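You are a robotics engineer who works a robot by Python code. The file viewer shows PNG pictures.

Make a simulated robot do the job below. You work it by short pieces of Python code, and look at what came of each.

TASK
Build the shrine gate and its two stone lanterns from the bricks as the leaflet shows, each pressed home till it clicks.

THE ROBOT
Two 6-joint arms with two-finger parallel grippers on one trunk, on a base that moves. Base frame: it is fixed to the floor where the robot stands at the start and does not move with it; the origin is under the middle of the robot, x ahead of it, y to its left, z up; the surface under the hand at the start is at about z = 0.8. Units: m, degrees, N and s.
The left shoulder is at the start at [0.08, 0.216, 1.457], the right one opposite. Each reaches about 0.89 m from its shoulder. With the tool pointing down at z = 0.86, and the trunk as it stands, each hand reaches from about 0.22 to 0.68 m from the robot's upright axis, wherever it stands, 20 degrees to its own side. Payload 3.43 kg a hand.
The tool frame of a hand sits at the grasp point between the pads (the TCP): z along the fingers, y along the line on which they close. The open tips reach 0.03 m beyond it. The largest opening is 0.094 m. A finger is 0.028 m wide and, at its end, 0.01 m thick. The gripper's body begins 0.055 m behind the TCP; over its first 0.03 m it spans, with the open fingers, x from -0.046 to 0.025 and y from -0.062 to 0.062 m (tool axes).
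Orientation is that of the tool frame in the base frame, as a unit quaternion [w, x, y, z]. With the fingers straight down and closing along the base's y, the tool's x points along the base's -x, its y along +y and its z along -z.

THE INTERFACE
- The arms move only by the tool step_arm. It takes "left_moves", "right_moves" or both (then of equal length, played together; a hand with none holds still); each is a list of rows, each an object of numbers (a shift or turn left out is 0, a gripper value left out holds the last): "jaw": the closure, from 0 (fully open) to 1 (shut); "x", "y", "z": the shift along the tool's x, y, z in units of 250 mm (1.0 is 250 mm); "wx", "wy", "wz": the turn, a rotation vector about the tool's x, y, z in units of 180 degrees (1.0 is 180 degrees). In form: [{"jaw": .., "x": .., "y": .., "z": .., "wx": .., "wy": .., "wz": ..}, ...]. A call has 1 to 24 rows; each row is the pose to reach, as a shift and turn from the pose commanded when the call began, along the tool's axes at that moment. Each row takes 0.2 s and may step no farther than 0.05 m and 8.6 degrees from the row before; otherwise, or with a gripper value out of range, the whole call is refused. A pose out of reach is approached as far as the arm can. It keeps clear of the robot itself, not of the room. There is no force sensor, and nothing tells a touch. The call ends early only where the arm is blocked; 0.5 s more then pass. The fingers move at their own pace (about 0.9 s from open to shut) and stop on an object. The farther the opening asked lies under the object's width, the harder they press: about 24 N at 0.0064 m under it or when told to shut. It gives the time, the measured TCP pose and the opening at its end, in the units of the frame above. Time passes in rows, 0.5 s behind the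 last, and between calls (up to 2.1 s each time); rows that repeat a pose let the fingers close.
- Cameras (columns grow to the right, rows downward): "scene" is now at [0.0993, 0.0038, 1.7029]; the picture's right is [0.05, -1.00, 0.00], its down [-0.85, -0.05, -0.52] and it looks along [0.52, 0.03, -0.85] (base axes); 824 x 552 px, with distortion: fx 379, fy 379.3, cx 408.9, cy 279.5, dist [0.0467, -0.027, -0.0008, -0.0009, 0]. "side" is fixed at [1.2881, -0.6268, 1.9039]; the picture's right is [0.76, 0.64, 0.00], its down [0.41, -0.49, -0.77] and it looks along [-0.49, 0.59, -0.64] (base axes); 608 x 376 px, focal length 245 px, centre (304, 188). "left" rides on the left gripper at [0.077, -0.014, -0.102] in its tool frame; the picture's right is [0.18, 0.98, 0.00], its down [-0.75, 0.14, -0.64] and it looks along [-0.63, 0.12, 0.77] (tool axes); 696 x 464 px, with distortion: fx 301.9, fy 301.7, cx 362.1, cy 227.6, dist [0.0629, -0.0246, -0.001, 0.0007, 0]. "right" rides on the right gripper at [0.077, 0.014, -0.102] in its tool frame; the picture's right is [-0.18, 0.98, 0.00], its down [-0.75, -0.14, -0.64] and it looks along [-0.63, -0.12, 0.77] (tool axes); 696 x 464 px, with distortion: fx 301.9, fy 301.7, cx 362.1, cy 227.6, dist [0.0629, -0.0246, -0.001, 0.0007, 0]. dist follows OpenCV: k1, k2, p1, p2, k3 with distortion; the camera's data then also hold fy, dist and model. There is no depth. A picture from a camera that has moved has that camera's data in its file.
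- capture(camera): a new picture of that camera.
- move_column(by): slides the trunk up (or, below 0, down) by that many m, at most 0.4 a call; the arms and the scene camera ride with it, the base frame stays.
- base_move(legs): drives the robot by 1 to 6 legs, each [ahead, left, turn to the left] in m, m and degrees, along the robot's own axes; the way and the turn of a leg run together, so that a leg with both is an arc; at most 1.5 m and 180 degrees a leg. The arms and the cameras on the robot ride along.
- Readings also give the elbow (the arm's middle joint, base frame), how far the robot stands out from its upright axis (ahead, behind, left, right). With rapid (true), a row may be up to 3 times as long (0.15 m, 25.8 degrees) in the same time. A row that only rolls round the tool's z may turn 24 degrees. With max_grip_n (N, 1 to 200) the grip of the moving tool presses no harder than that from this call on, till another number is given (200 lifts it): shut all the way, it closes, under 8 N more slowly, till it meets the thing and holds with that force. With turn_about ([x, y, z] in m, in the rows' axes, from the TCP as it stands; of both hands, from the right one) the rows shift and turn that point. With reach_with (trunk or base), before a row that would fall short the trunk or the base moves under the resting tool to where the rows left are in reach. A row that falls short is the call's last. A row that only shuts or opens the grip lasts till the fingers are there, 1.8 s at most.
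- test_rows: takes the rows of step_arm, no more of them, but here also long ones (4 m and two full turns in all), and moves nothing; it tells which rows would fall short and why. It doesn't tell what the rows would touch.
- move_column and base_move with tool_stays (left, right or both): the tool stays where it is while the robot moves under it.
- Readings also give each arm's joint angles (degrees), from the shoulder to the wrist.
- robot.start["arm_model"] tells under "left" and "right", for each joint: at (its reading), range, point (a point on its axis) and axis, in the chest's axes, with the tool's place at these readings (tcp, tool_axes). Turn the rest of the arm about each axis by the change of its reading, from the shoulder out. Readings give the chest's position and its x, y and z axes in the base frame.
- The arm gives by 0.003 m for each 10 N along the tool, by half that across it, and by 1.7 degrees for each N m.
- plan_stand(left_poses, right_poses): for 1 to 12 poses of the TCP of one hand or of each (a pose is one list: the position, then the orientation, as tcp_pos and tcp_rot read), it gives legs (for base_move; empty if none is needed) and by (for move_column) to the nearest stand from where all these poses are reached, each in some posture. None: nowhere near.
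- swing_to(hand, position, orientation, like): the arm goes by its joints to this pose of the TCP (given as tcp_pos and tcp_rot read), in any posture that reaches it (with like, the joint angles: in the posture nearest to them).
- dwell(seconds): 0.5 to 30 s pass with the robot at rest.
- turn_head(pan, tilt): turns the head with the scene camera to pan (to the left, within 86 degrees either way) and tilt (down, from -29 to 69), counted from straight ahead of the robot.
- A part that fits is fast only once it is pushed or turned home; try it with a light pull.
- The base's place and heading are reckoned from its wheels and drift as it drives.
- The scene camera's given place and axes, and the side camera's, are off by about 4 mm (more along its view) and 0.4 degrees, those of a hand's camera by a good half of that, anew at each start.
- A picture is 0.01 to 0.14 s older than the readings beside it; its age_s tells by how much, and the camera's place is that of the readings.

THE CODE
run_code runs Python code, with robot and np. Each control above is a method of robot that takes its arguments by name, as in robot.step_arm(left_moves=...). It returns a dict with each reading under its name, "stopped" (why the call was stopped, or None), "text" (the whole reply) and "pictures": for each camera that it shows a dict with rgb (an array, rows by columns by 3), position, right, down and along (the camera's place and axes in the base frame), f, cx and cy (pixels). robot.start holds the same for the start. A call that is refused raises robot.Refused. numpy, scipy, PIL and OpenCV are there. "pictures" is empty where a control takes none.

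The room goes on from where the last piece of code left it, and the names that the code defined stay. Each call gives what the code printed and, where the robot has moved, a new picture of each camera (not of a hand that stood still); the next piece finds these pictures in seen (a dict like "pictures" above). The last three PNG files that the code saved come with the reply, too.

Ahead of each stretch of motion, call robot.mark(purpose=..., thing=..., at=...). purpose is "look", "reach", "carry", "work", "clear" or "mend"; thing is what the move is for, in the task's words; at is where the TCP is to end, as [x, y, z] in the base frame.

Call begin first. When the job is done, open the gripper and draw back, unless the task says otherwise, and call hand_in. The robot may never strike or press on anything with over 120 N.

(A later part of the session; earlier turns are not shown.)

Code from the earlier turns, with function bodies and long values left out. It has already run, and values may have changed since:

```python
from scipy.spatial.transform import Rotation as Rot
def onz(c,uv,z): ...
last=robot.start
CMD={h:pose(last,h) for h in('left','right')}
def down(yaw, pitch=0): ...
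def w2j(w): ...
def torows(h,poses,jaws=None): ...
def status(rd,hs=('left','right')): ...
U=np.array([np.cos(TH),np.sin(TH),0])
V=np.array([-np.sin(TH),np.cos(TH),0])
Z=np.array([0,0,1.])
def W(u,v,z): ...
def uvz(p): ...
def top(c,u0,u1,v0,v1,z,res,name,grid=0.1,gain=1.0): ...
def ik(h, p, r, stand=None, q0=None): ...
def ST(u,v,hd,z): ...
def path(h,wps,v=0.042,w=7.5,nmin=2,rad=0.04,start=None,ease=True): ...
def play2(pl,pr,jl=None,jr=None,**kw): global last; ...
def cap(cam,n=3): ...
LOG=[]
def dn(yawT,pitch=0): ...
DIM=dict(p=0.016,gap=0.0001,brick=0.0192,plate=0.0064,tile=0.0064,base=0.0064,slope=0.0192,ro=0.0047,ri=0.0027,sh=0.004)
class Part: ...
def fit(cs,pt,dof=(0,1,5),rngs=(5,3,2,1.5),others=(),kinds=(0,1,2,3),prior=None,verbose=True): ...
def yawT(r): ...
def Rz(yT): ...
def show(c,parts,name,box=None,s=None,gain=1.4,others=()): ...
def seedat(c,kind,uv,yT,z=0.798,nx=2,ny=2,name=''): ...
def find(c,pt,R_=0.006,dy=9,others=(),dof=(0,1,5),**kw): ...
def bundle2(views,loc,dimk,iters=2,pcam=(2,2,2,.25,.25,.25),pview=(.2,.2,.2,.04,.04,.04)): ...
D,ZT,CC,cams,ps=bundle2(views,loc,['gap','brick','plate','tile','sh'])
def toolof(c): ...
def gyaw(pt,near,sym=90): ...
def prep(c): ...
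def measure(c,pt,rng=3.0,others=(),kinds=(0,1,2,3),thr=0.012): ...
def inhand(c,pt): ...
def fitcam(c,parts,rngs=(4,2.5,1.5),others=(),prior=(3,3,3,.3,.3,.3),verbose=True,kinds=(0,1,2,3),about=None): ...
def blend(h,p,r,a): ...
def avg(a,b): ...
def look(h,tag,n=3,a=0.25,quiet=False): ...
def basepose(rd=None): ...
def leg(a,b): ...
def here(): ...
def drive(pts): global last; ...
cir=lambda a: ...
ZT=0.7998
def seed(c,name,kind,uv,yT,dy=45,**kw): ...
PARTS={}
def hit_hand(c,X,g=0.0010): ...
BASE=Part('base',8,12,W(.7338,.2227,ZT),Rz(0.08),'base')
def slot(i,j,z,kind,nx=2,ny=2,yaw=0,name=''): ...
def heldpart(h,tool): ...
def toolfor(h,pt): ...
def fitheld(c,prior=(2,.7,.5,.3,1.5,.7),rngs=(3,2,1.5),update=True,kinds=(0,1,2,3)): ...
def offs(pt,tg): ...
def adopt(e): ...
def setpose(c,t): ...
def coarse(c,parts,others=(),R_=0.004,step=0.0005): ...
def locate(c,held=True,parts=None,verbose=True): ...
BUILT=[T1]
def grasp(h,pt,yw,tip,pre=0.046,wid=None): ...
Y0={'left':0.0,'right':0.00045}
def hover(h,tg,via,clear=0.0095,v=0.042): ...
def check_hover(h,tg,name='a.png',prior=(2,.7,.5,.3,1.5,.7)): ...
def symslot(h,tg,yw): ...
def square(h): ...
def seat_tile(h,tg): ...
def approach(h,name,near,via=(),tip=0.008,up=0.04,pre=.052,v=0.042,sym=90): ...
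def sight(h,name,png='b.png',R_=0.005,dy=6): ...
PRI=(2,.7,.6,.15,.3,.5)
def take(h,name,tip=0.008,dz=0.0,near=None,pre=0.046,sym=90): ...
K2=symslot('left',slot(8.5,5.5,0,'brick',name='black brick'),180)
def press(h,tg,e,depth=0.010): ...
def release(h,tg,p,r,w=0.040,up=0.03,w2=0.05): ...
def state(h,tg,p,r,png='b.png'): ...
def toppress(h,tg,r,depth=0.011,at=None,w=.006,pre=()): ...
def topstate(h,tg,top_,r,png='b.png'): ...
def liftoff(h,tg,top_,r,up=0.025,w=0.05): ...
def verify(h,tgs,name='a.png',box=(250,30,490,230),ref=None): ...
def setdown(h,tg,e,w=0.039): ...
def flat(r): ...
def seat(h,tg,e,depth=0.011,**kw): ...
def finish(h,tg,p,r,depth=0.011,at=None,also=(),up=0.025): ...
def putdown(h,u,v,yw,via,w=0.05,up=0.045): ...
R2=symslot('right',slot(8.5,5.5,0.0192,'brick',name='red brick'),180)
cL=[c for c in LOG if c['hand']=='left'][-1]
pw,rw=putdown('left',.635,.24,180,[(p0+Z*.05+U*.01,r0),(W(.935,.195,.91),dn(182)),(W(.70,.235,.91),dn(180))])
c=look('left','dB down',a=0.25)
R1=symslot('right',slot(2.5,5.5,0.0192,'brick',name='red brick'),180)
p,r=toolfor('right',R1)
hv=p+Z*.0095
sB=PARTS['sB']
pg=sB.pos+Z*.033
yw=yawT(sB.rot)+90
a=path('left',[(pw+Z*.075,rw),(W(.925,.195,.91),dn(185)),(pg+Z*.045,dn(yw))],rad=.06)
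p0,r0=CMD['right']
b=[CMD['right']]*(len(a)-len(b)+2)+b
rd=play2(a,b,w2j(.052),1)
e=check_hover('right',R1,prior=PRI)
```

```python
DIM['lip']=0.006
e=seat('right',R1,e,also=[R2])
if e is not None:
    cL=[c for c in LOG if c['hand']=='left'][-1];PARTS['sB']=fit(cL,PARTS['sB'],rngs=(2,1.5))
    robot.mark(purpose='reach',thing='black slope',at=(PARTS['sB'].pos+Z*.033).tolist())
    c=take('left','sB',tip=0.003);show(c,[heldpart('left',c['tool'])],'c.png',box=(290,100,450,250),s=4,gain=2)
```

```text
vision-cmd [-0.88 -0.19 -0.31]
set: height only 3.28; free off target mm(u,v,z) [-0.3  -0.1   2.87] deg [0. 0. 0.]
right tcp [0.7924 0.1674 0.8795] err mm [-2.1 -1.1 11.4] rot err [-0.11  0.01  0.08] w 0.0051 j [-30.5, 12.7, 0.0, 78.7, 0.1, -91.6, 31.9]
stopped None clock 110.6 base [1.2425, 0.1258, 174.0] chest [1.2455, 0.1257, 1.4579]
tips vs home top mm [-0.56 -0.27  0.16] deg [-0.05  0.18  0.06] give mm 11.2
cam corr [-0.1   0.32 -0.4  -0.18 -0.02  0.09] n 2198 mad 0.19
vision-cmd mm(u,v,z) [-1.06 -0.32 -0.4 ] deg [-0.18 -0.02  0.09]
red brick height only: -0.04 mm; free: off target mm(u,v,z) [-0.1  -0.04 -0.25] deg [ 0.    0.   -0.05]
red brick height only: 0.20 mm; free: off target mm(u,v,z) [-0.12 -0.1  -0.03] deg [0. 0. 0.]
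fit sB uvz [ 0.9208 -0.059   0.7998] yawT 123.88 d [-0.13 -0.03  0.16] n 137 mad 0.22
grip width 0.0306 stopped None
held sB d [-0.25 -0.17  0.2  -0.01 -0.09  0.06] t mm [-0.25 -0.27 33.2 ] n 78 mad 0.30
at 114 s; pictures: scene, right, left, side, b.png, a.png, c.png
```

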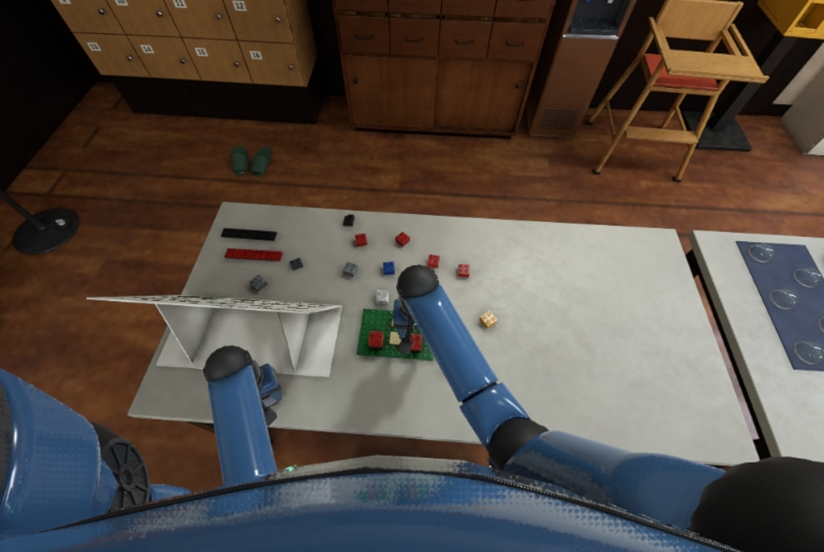

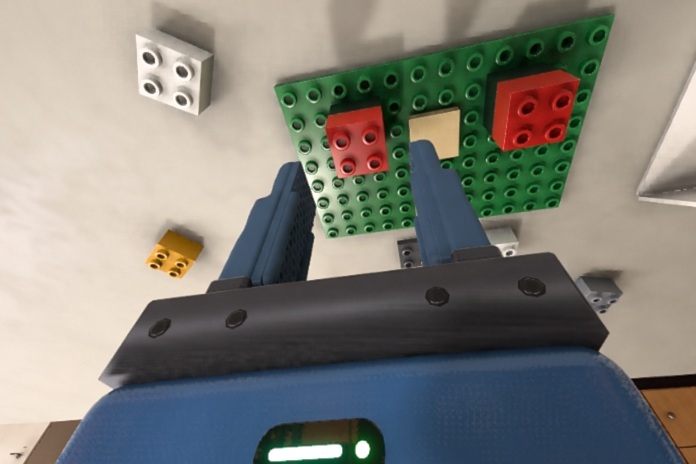

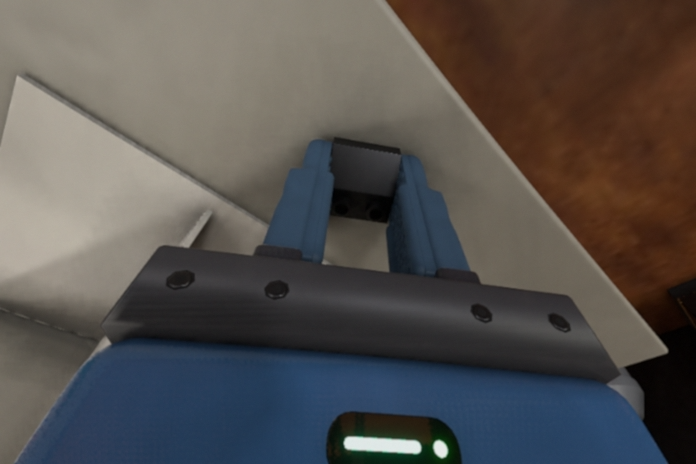

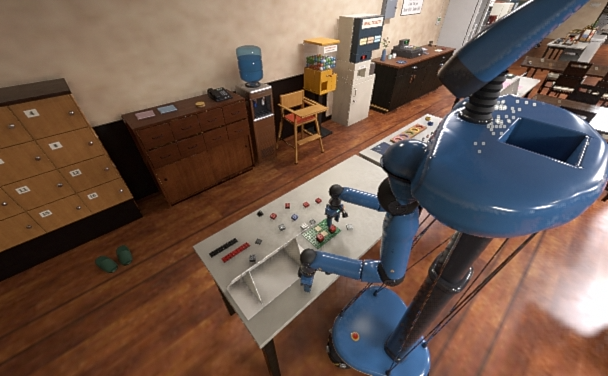

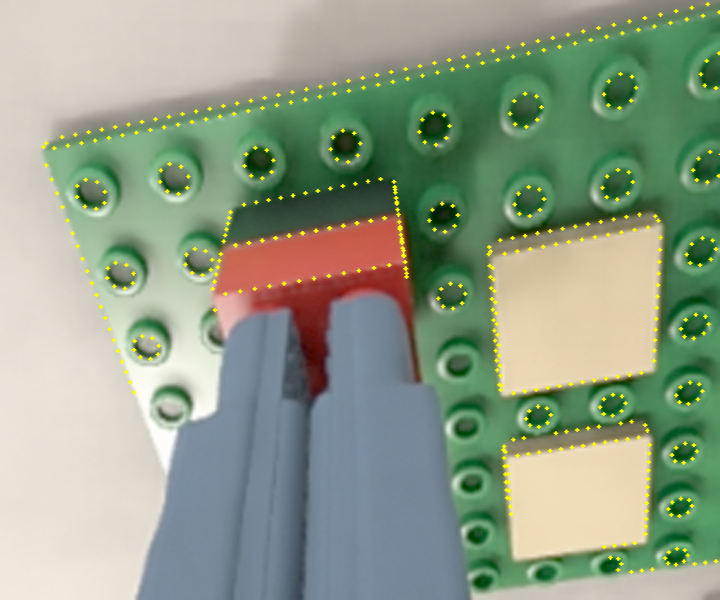

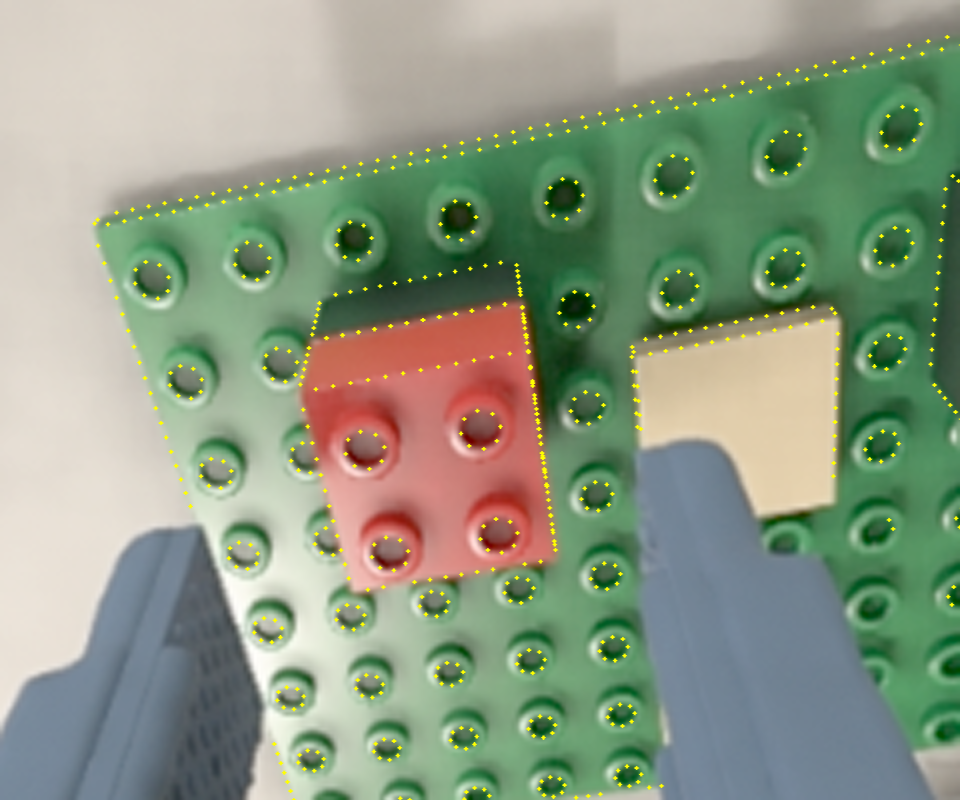

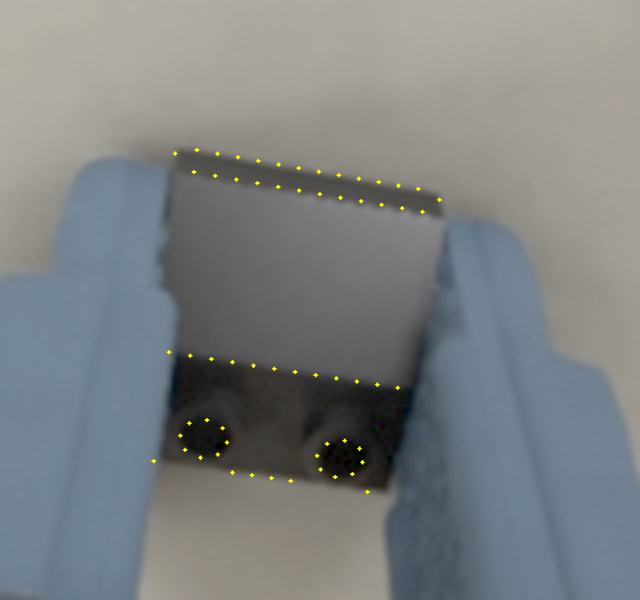

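```python
pb,rb=basepose()
tl=(pb+rb.apply([0.31,0.21,0.975]),rb*down(0));tr=(pb+rb.apply([0.31,-0.19,0.975]),rb*down(0))
p0,r0=CMD['left']
a=path('left',[(p0+Z*.06+U*.005,r0),tl]);b=path('right',[tr])
print(robot.test_rows(left_moves=torows('left',a))['text'],robot.test_rows(right_moves=torows('right',b))['text'])
robot.mark(purpose='carry',thing='black slope',at=tl[0].tolist())
rd=play2(a,b,1,w2j(.052));status(rd)
OLD={k:v.copy() for k,v in PARTS.items()};OLDBASE=BASE.copy()
if rd['left_grip_width']>0.029 and not rd['stopped']:
    cir=lambda a:(0.653-0.68*np.cos(np.radians(a)),-0.32-0.68*np.sin(np.radians(a)),a)
    robot.mark(purpose='carry',thing='black slope',at=W(.33,.55,.975).tolist())
    rd=drive([cir(180),cir(90),cir(0),(0.02,0.335,0)]);status(rd)
    S6=cap('scene');top(S6,0.25,1.0,-0.4,0.65,0.81,1300,'a.png');
```

```text
every row is in reach every row is in reach
left tcp [ 0.9116 -0.049   0.9749] err mm [-0.4  1.6 -0.1] rot err [ 0.12  0.11 -0.07] w 0.0306 j [-1.7, -18.5, 0.0, 129.4, 0.2, -110.8, 1.7]
right tcp [0.9522 0.3456 0.9759] err mm [-1.7 -1.6  0.9] rot err [-0.01 -0.11  0.16] w 0.0521 j [-6.4, -18.0, 0.0, 129.4, 0.0, -111.5, 6.3]
stopped None clock 115.8 base [1.2424, 0.1257, 174.0] chest [1.2404, 0.1267, 1.4563]
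legs [[-0.11, 0.608, -1.5], [0.0, 1.068, -90.0], [-0.0, 1.068, -90.0], [0.047, 0.655, 0.0]]
now [0.017 0.333 0.6  ] stopped None stands out [0.357, 0.367, 0.321, 0.343]
left tcp [0.3966 0.4967 0.9746] err mm [ 3.2 -2.4 -0.4] rot err [-0.23  0.01  0.13] w 0.0306 j [-1.6, -18.5, 0.0, 129.5, 0.2, -110.9, 1.8]
right tcp [0.3491 0.1023 0.976 ] err mm [3.8 0.3 1. ] rot err [-0.1   0.24  0.25] w 0.0521 j [-6.5, -18.0, 0.0, 129.3, -0.1, -111.5, 6.4]
stopped None clock 136.3 base [0.0603, 0.328, -6.9] chest [0.0639, 0.3264, 1.4555]
at 136 s; pictures: scene, right, left, side, a.png
```

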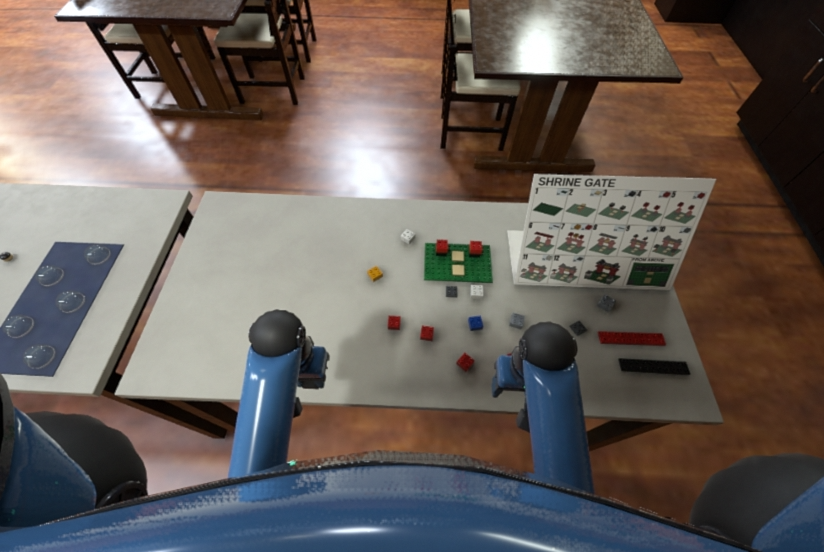

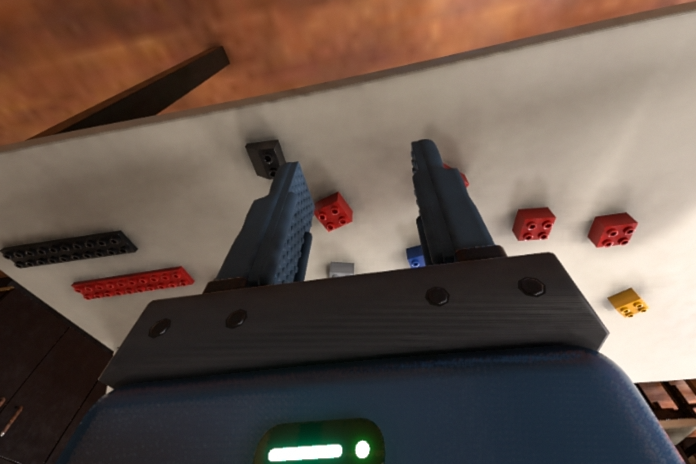

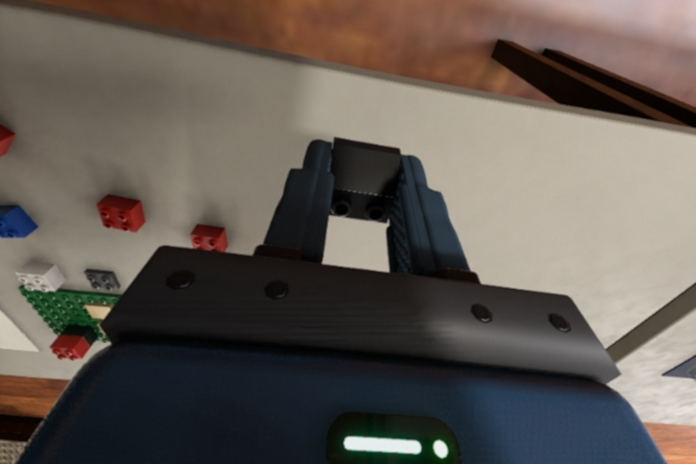

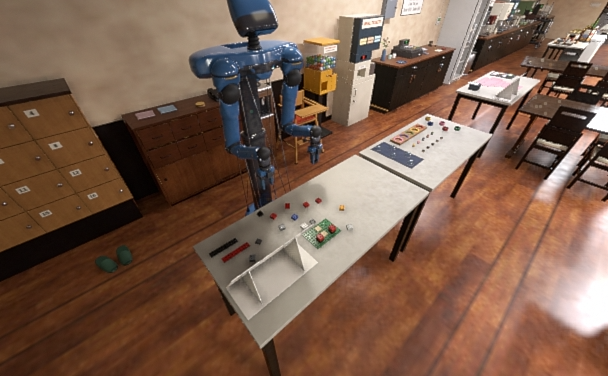

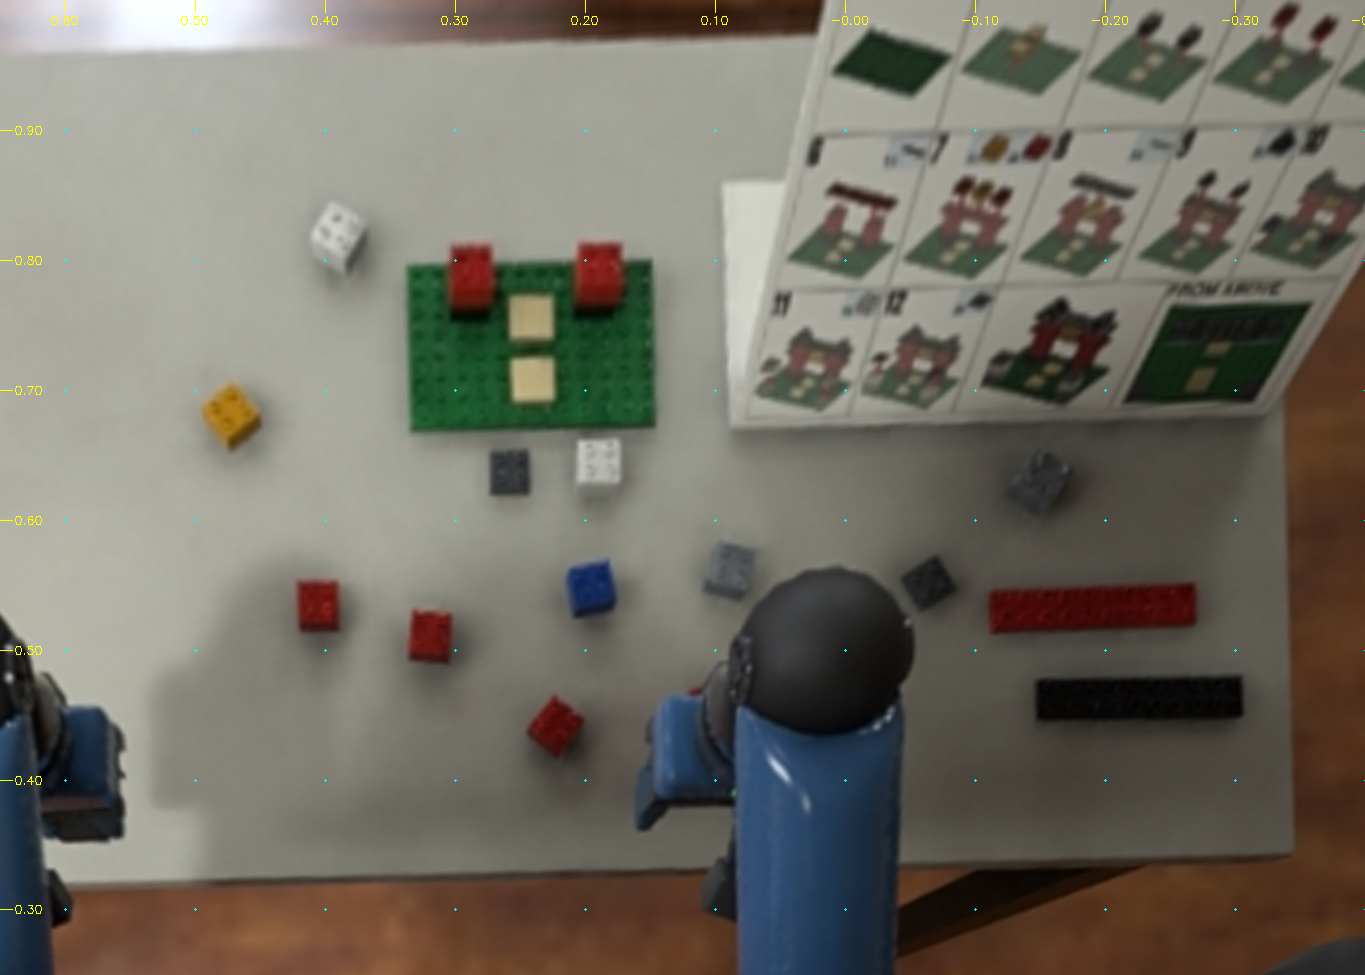

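```python
for zc in(1.39,1.37):
  st=ST(0.175,0.345,1.2,zc);print('chest',zc)
  for h,u,v,z,yw in[('right',.53,.403,.838,0),('right',.53,.403,.93,0),('right',.44,.223,.838,50),('right',.44,.223,.90,50),('right',.45,.11,.838,10),('right',.45,.11,.90,10),('right',.767,.285,.875,0),('right',.767,.285,.94,0),('right',.767,.237,.97,-90),('right',.532,-.19,.832,-90),('right',.532,-.19,.94,-90),('right',.463,-.226,.832,-90),('right',.675,.47,.838,-52),('right',.675,.47,.838,38),('left',.485,.555,.91,0)]:
    q,er,pts=ik(h,W(u,v,z),dn(yw),st);print(h,u,v,z,q,er,'elbow',uvz(pts[3]).round(2))
```

```text
chest 1.39
right 0.53 0.403 0.838 [-43.9   4.3   0.   94.3   0.  -98.7  45.1] 0.0 elbow [0.3  0.18 1.03]
right 0.53 0.403 0.93 [ -43.9    6.9    0.   108.     0.  -114.9   45.1] 0.0 elbow [0.32 0.19 1.03]
right 0.44 0.223 0.838 [-25.8 -24.5   0.  120.8   0.  -96.3 -23. ] 0.0 elbow [0.16 0.08 1.05]
right 0.44 0.223 0.9 [ -25.8  -23.5    0.   131.3    0.  -107.8  -23. ] 0.0 elbow [0.16 0.08 1.04]
right 0.45 0.11 0.838 [  7.5 -26.4   0.  121.9  -0.  -95.6 -16.3] 0.0 elbow [0.13 0.14 1.05]
right 0.45 0.11 0.9 [   7.5  -25.5    0.   132.6   -0.  -107.1  -16.3] 0.0 elbow [0.14 0.14 1.05]
right 0.767 0.285 0.875 [-15.7  29.6   0.   64.6   0.  -94.2  16.9] 0.0 elbow [0.46 0.19 1.09]
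right 0.767 0.285 0.94 [ -15.7   30.3    0.    75.2    0.  -105.5   16.9] 0.0 elbow [0.46 0.19 1.1 ]
right 0.767 0.237 0.97 [ -10.6   29.3    0.    82.2    0.  -111.6  101.8] 0.0 elbow [0.46 0.17 1.09]
right 0.532 -0.19 0.832 [ 50.8  10.4   0.   85.7  -0.  -96.   40.4] 0.0 elbow [0.32 0.05 1.04]
right 0.532 -0.19 0.94 [  50.8   13.     0.   101.8   -0.  -114.8   40.4] 0.0 elbow [0.34 0.04 1.05]
right 0.463 -0.226 0.832 [ 61.5   8.7   0.   87.9  -0.  -96.5  29.7] 0.0 elbow [0.3  0.05 1.04]
right 0.675 0.47 0.838 [-38.   31.7   0.   54.3   0.  -86.1  91.2] 0.0 elbow [0.43 0.27 1.1 ]
right 0.675 0.47 0.838 [-38.   31.7   0.   54.4   0.  -86.1   1.2] 0.0 elbow [0.43 0.27 1.1 ]
left 0.485 0.555 0.91 [  -3.   -17.6    0.   129.     0.  -111.4    1.8] 0.0 elbow [0.18 0.56 1.03]
chest 1.37
right 0.53 0.403 0.838 [ -43.9    4.5    0.    97.7    0.  -102.2   45.1] 0.0 elbow [0.31 0.18 1.01]
right 0.53 0.403 0.93 [ -43.9    6.3    0.   111.5    0.  -115.    45.1] 10.0 elbow [0.31 0.19 1.01]
right 0.44 0.223 0.838 [-25.8 -24.5   0.  124.3   0.  -99.9 -23. ] 0.0 elbow [0.16 0.08 1.02]
right 0.44 0.223 0.9 [ -25.8  -22.7    0.   134.5    0.  -111.8  -23. ] 0.0 elbow [0.16 0.08 1.02]
right 0.45 0.11 0.838 [  7.5 -26.3   0.  125.5  -0.  -99.2 -16.3] 0.0 elbow [0.13 0.14 1.03]
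right 0.45 0.11 0.9 [   7.5  -24.7    0.   135.7   -0.  -111.1  -16.3] 0.0 elbow [0.14 0.14 1.03]
right 0.767 0.285 0.875 [-15.7  29.6   0.   68.3   0.  -97.8  16.9] 0.0 elbow [0.46 0.19 1.07]
right 0.767 0.285 0.94 [ -15.7   30.9    0.    77.8    0.  -108.7   16.9] 0.0 elbow [0.47 0.19 1.08]
right 0.767 0.237 0.97 [ -10.6   30.3    0.    84.4    0.  -114.7  101.8] 0.0 elbow [0.47 0.17 1.08]
right 0.532 -0.19 0.832 [ 50.8  10.4   0.   89.2  -0.  -99.6  40.4] 0.0 elbow [0.33 0.05 1.02]
right 0.532 -0.19 0.94 [  50.8   12.5    0.   105.2   -0.  -115.    40.4] 9.9 elbow [0.33 0.04 1.02]
right 0.463 -0.226 0.832 [  61.5    8.8    0.    91.3   -0.  -100.1   29.7] 0.0 elbow [0.3  0.05 1.02]
right 0.675 0.47 0.838 [-38.   31.1   0.   59.1   0.  -90.2  91.2] 0.0 elbow [0.43 0.27 1.08]
right 0.675 0.47 0.838 [-38.   31.1   0.   59.1   0.  -90.2   1.2] 0.0 elbow [0.43 0.27 1.08]
left 0.485 0.555 0.91 [  -3.   -16.8    0.   132.     0.  -115.     1.8] 0.9 elbow [0.18 0.56 1.01]
at 136 s; pictures: none, as the robot has not moved
```

```python
def column(by):
    global last
    z0=last['chest position'][2];last=robot.move_column(by=by)
    for h in CMD: CMD[h]=(CMD[h][0]+Z*by,CMD[h][1])
    return last
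robot.mark(purpose='reach',thing='red brick',at=W(.485,.16,.928).tolist())
rd=drive([(0.172,0.345,1.2)]);rd=column(-0.047);status(rd)
cl=look('left','front',a=0.8);cr=look('right','front',a=0.8)
S7=cap('scene');top(S7,0.25,1.0,-0.4,0.65,0.81,1300,'a.png');
```

```text
legs [[0.155, 0.009, 0.6]]
now [0.172 0.343 1.3  ] stopped None stands out [0.359, 0.401, 0.332, 0.352]
left tcp [0.5459 0.4938 0.9291] err mm [-0.9  0.6  1.1] rot err [-0.12 -0.11  0.13] w 0.0306 j [-1.7, -18.6, 0.0, 129.4, 0.2, -110.8, 1.8]
right tcp [0.5049 0.0981 0.9305] err mm [1.3 2.6 2.5] rot err [-0.11  0.01  0.24] w 0.0521 j [-6.5, -17.9, 0.0, 129.3, -0.1, -111.5, 6.4]
stopped None clock 139.8 base [0.2156, 0.318, -6.2] chest [0.2158, 0.3196, 1.4109]
left front meas-cmd mm [-0.82  0.21  0.54] deg [-0.16 -0.09  0.14] | rd-cam [-0.1  0.8  1.1] w 0.0306
right front meas-cmd mm [1.8  2.56 1.74] deg [-0.12  0.07  0.2 ] | rd-cam [-0.9  0.   1.5] w 0.0521
at 140 s; pictures: scene, right, left, side, a.png
```

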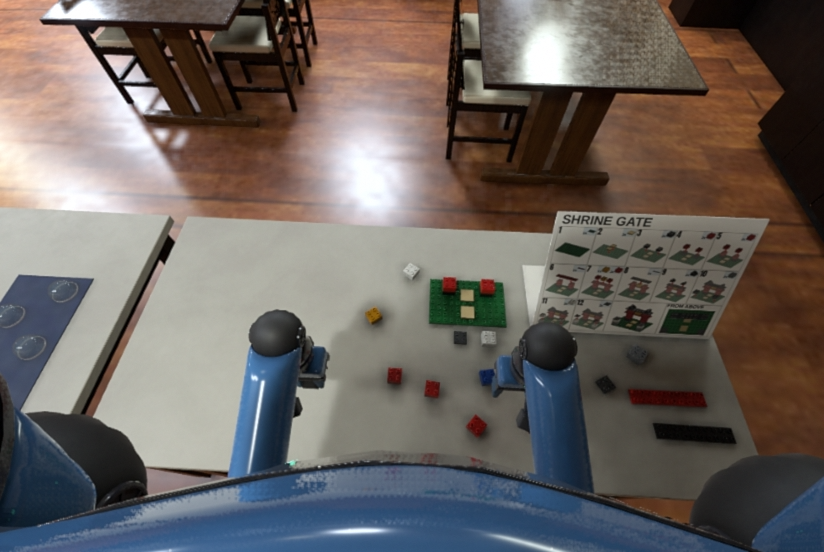

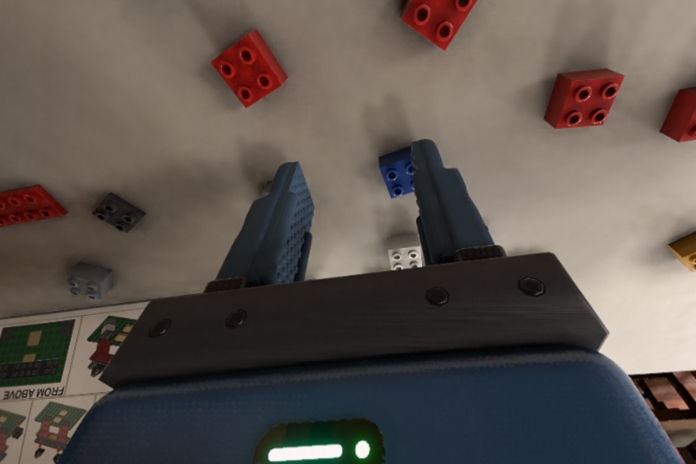

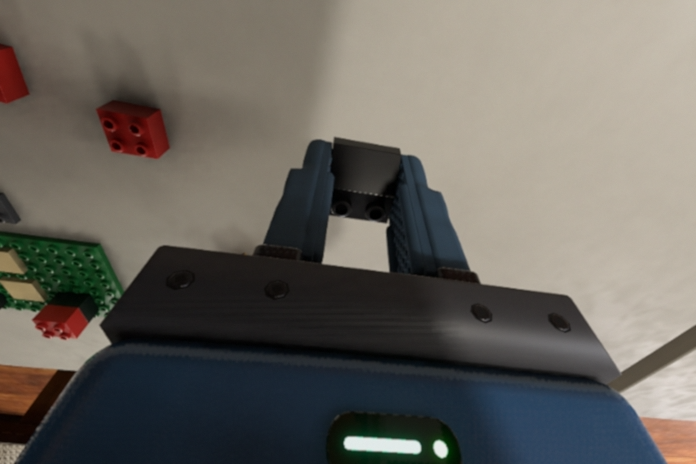

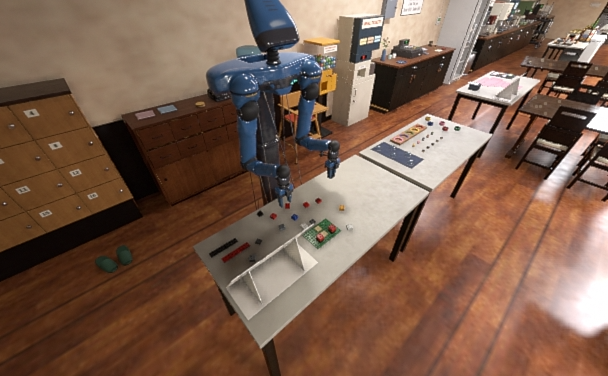

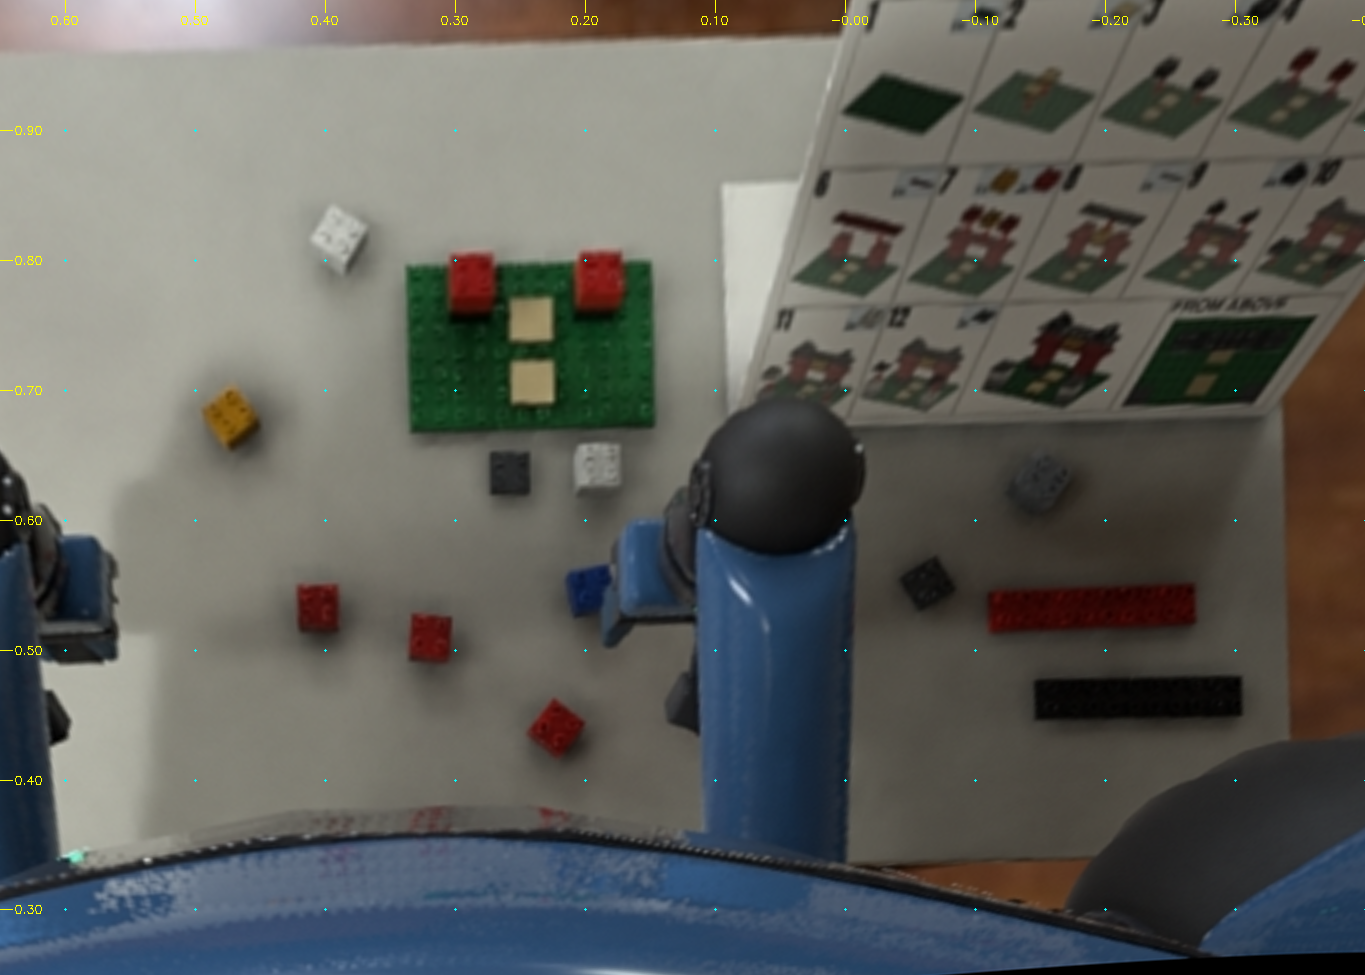

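```python
START=ps  # parts as measured at the start
def guess(q,du=-0.017,dv=-0.006,dy=1.3,piv=(0.53,0.3)):
    c0=W(*piv,0);Rr=Rot.from_euler('z',dy,degrees=True);n=q.copy();n.pos=c0+Rr.apply(q.pos-c0)+U*du+V*dv;n.rot=Rr*q.rot;n.pos[2]=ZT;return n
obs={}
for c,n in((cr,'rB'),(cr,'rC'),(cr,'dA'),(cr,'gB'),(cr,'blue'),(cl,'rA')):
    obs[n]=find(c,guess(START[n]),0.008,3)
def rigid(A,B):
    A=np.array(A)[:,:2];B=np.array(B)[:,:2];a=A.mean(0);b=B.mean(0);H=(A-a).T@(B-b);th=np.arctan2(H[0,1]-H[1,0],H[0,0]+H[1,1])
    Rr=Rot.from_euler('z',th);t=np.r_[b,0]-Rr.apply(np.r_[a,0]);print('rigid deg',np.degrees(th),'res mm',((Rr.apply(np.c_[A,0*A[:,0]])+t)[:,:2]-B).round(4).tolist());return Rr,t
def xf(q,T): n=q.copy();n.pos=T[0].apply(q.pos)+T[1];n.rot=T[0]*q.rot;return n
T=rigid([START[n].pos for n in obs],[obs[n].pos for n in obs])
PARTS={n:xf(START[n],T) for n in('rA','rB','rC','dA','gA','gB','blue','rp')};PARTS.update(obs)
PARTS['rD']=find(cr,seedat(cr,'brick',(248,69),20,ZT,name='rD'),0.006,45)
def rebase(nb):
    global BASE,BUILT
    Rr=nb.rot*BASE.rot.inv();T=(Rr,nb.pos-Rr.apply(BASE.pos))
    for q in BUILT: m=xf(q,T);q.pos,q.rot=m.pos,m.rot
    BASE=nb;return T
nb=Part('base',8,12,W(.734,.237,ZT),Rz(1.4),'base');T=rebase(nb)
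nb=find(cl,nb,0.007,0,others=BUILT);T=rebase(nb)
Rr=BASE.rot*OLDBASE.rot.inv();T=(Rr,BASE.pos-Rr.apply(OLDBASE.pos))
for n in('ye','wA','wB','dB'): PARTS[n]=xf(OLD[n],T)
PARTS['kp']=Part('plate',2,10,W(.464,-.230,ZT),Rz(1.0),'kp')
for n,q in PARTS.items(): print(n,uvz(q.pos),round(yawT(q.rot),1))
show(cl,[BASE]+BUILT+[PARTS['rA'],PARTS['dB']],'a.png',box=(0,80,200,350),s=3);show(cr,[PARTS[n] for n in('rB','rC','rD','wB','blue','dA','gB','rp','ye')],'b.png',box=(0,0,696,310),s=2);
```

```text
fit rB uvz [0.5038 0.3136 0.7998] yawT -4.57 d [-0.18 -0.07  0.01] n 179 mad 0.19
fit rC uvz [0.4346 0.217  0.7998] yawT 51.61 d [-0.25 -0.4   0.24] n 91 mad 0.21
fit dA uvz [ 0.5483 -0.074   0.7998] yawT 30.66 d [-0.13  0.12  0.25] n 145 mad 0.16
fit gB uvz [ 0.6238 -0.157   0.7998] yawT -34.45 d [ 0.54 -0.18  1.04] n 157 mad 0.21
fit blue uvz [0.5405 0.1895 0.7998] yawT 11.84 d [0.56 0.45 0.28] n 103 mad 0.12
fit rA uvz [0.5263 0.401  0.7998] yawT 0.91 d [ 0.15  0.5  -0.23] n 169 mad 0.21
rigid deg 1.720779151979618 res mm [[-0.0003, 0.0006], [-0.0004, 0.0004], [0.0002, -0.0004], [0.0002, -0.0004], [-0.0001, 0.0003], [0.0004, -0.0005]]
fit rD uvz [0.4498 0.096  0.7998] yawT 19.79 d [ 0.1   0.09 -0.21] n 163 mad 0.31
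fit base uvz [0.7304 0.2408 0.7998] yawT 0.13 d [-1.7   0.01 -1.27] n 465 mad 0.38
rA [0.5263 0.401  0.7998] 0.9
rB [0.5038 0.3136 0.7998] -4.6
rC [0.4346 0.217  0.7998] 51.6
dA [ 0.5483 -0.074   0.7998] 30.7
gA [0.5551 0.0828 0.7998] -14.6
gB [ 0.6238 -0.157   0.7998] -34.5
blue [0.5405 0.1895 0.7998] 11.8
rp [ 0.5295 -0.2026  0.7998] 2.1
rD [0.4498 0.096  0.7998] 19.8
ye [0.6757 0.4719 0.7998] 37.5
wA [0.811  0.3857 0.7998] -33.1
wB [0.6304 0.1906 0.7998] 0.0
dB [0.6317 0.2583 0.7998] 0.1
kp [ 0.464  -0.23    0.7998] 1.0
at 140 s; pictures: a.png, b.png
```

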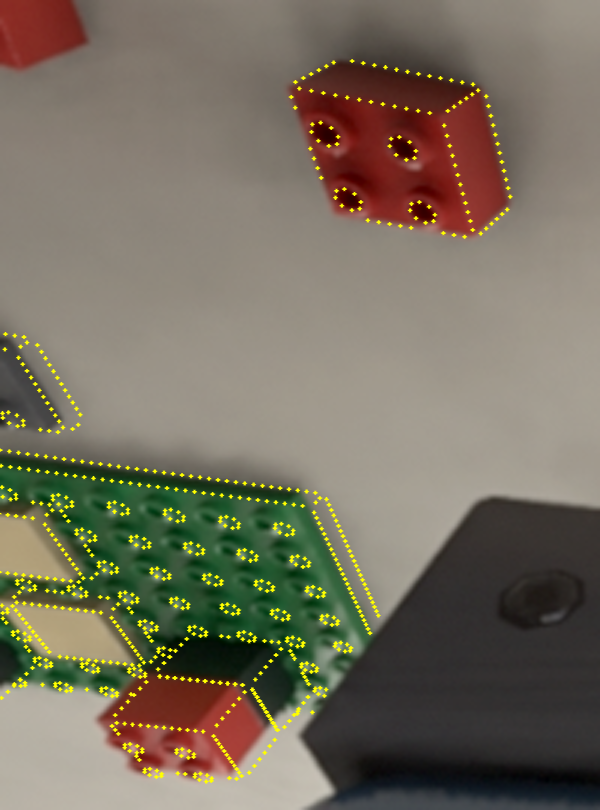

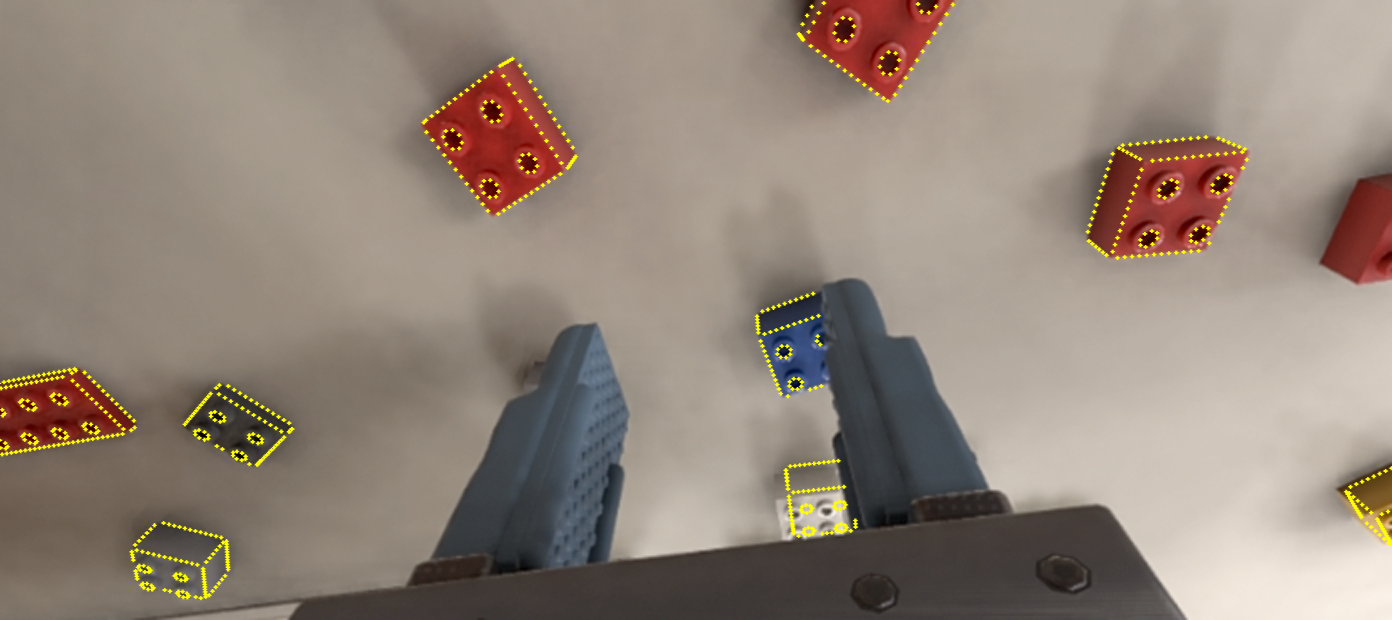

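```python
w_=PARTS['wB'].copy();w_.rot=Rz(1.7);w_=find(cr,w_,0.008,0)
Rr=Rot.from_euler('z',1.72,degrees=True);T=(Rr,w_.pos-Rr.apply(OLD['wB'].pos))
rebase(xf(OLDBASE,T));print(uvz(BASE.pos))
for n in('ye','wA','wB','dB'): PARTS[n]=xf(OLD[n],T)
e=fitcam(cl,[BASE]+BUILT+[PARTS['rA']],rngs=(2.5,2,1.5))
show(cl,[BASE]+BUILT+[PARTS['rA'],PARTS['dB']],'a.png',box=(0,180,160,350),s=4);
```

```text
fit wB uvz [0.6339 0.1845 0.7998] yawT 1.35 d [ 0.28 -0.18 -0.35] n 115 mad 0.20
[0.7324 0.2375 0.7998]
cam corr [-1.23  1.24  1.03 -0.14  0.23  0.33] n 1355 mad 0.27
at 140 s; pictures: a.png
```

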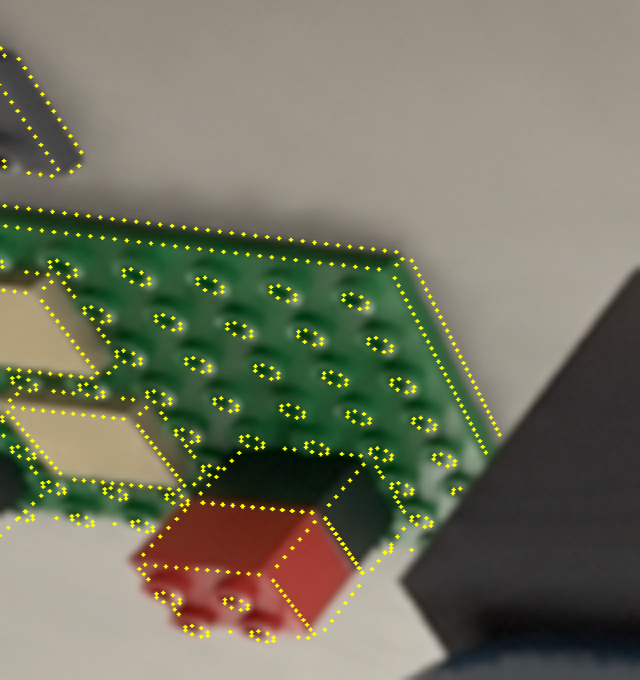

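```python
q=approach('right','rD',10)
take('right','rD')
R4=symslot('right',slot(8.5,5.5,0.0384,'brick',name='red brick'),0)
p0,r0=CMD['right'];hover('right',R4,[(p0+Z*.075,r0)],clear=0.011)
c=look('right','rebase');e=locate(c)
def shift_world(c,e):
    """move the model instead of the hand pose (in the plane)"""
    (p0,r0),(p1,r1_)=c['tool'],e['tool'];a=(r0*r1_.inv()).as_rotvec()[2];Rr=Rot.from_euler('z',a);t=p0-Rr.apply(p1);t[2]=0
    return rebase(xf(BASE,(Rr,t)))
T=shift_world(c,e);R4=xf(R4,T)
for n in('ye','wA','wB','dB'): PARTS[n]=xf(PARTS[n],T)
print('base',uvz(BASE.pos),yawT(BASE.rot))
e=locate(c);hp=fitheld(e,prior=PRI);offs(hp,R4);show(e,[BASE]+BUILT+[hp],'a.png',box=(130,20,520,250),s=3);
```

```text
right tcp [0.457  0.0359 0.8768] err mm [-1.5 -0.6 -1. ] rot err [0.23 0.02 0.11] w 0.0521 j [12.1, -25.9, 0.0, 125.1, 0.2, -99.2, -30.5]
stopped None clock 141.0 base [0.2156, 0.318, -6.2] chest [0.2156, 0.3197, 1.4108]
right rD hover meas-cmd mm [-1.55  0.03 -1.22] deg [ 0.23 -0.04  0.13] | rd-cam [ 0.1 -1.3  0.4] w 0.0521
fit rD uvz [0.4506 0.0953 0.7998] yawT 19.70 d [ 0.06  0.2  -0.09] n 182 mad 0.17
fit rD uvz [0.4505 0.0953 0.7999] yawT 19.69 d [-0.03 -0.    0.06 -0.01] n 182 mad 0.17
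grip width 0.0307 stopped None
held rD d [ 0.18  0.    0.26  0.03 -0.05  0.04] t mm [ 0.18  0.1  38.26] n 137 mad 0.22
right tcp [0.7826 0.0875 0.8949] err mm [-1.8 -1.3  1. ] rot err [-0.16 -0.27  0.04] w 0.0307 j [-5.3, 25.9, 0.0, 70.6, -0.2, -96.4, 4.8]
stopped None clock 145.7 base [0.2156, 0.318, -6.2] chest [0.2145, 0.3187, 1.4103]
right rebase meas-cmd mm [-1.25 -0.88  1.27] deg [-0.19 -0.23  0.03] | rd-cam [-1.1 -0.8 -0.4] w 0.0307
cam corr [-0.06  0.34  0.33 -0.09 -0.15  0.64] n 1496 mad 0.24
vision-cmd mm(u,v,z) [-0.8   1.75  0.33] deg [-0.09 -0.15  0.64]
base [0.7337 0.2361 0.7998] 1.161454021624536
cam corr [-0.49 -0.01  0.31 -0.08 -0.15  0.01] n 1498 mad 0.25
vision-cmd mm(u,v,z) [ 0.01 -0.01  0.31] deg [-0.08 -0.15  0.01]
held rD d [-0.16  0.06  0.06  0.   -0.16  0.13] t mm [ 0.02  0.16 38.31] n 137 mad 0.28
off target mm(u,v,z) [-0.72  1.5  11.57] deg [-0.15 -0.36  0.53]
at 146 s; pictures: scene, right, side, b.png, a.png
```

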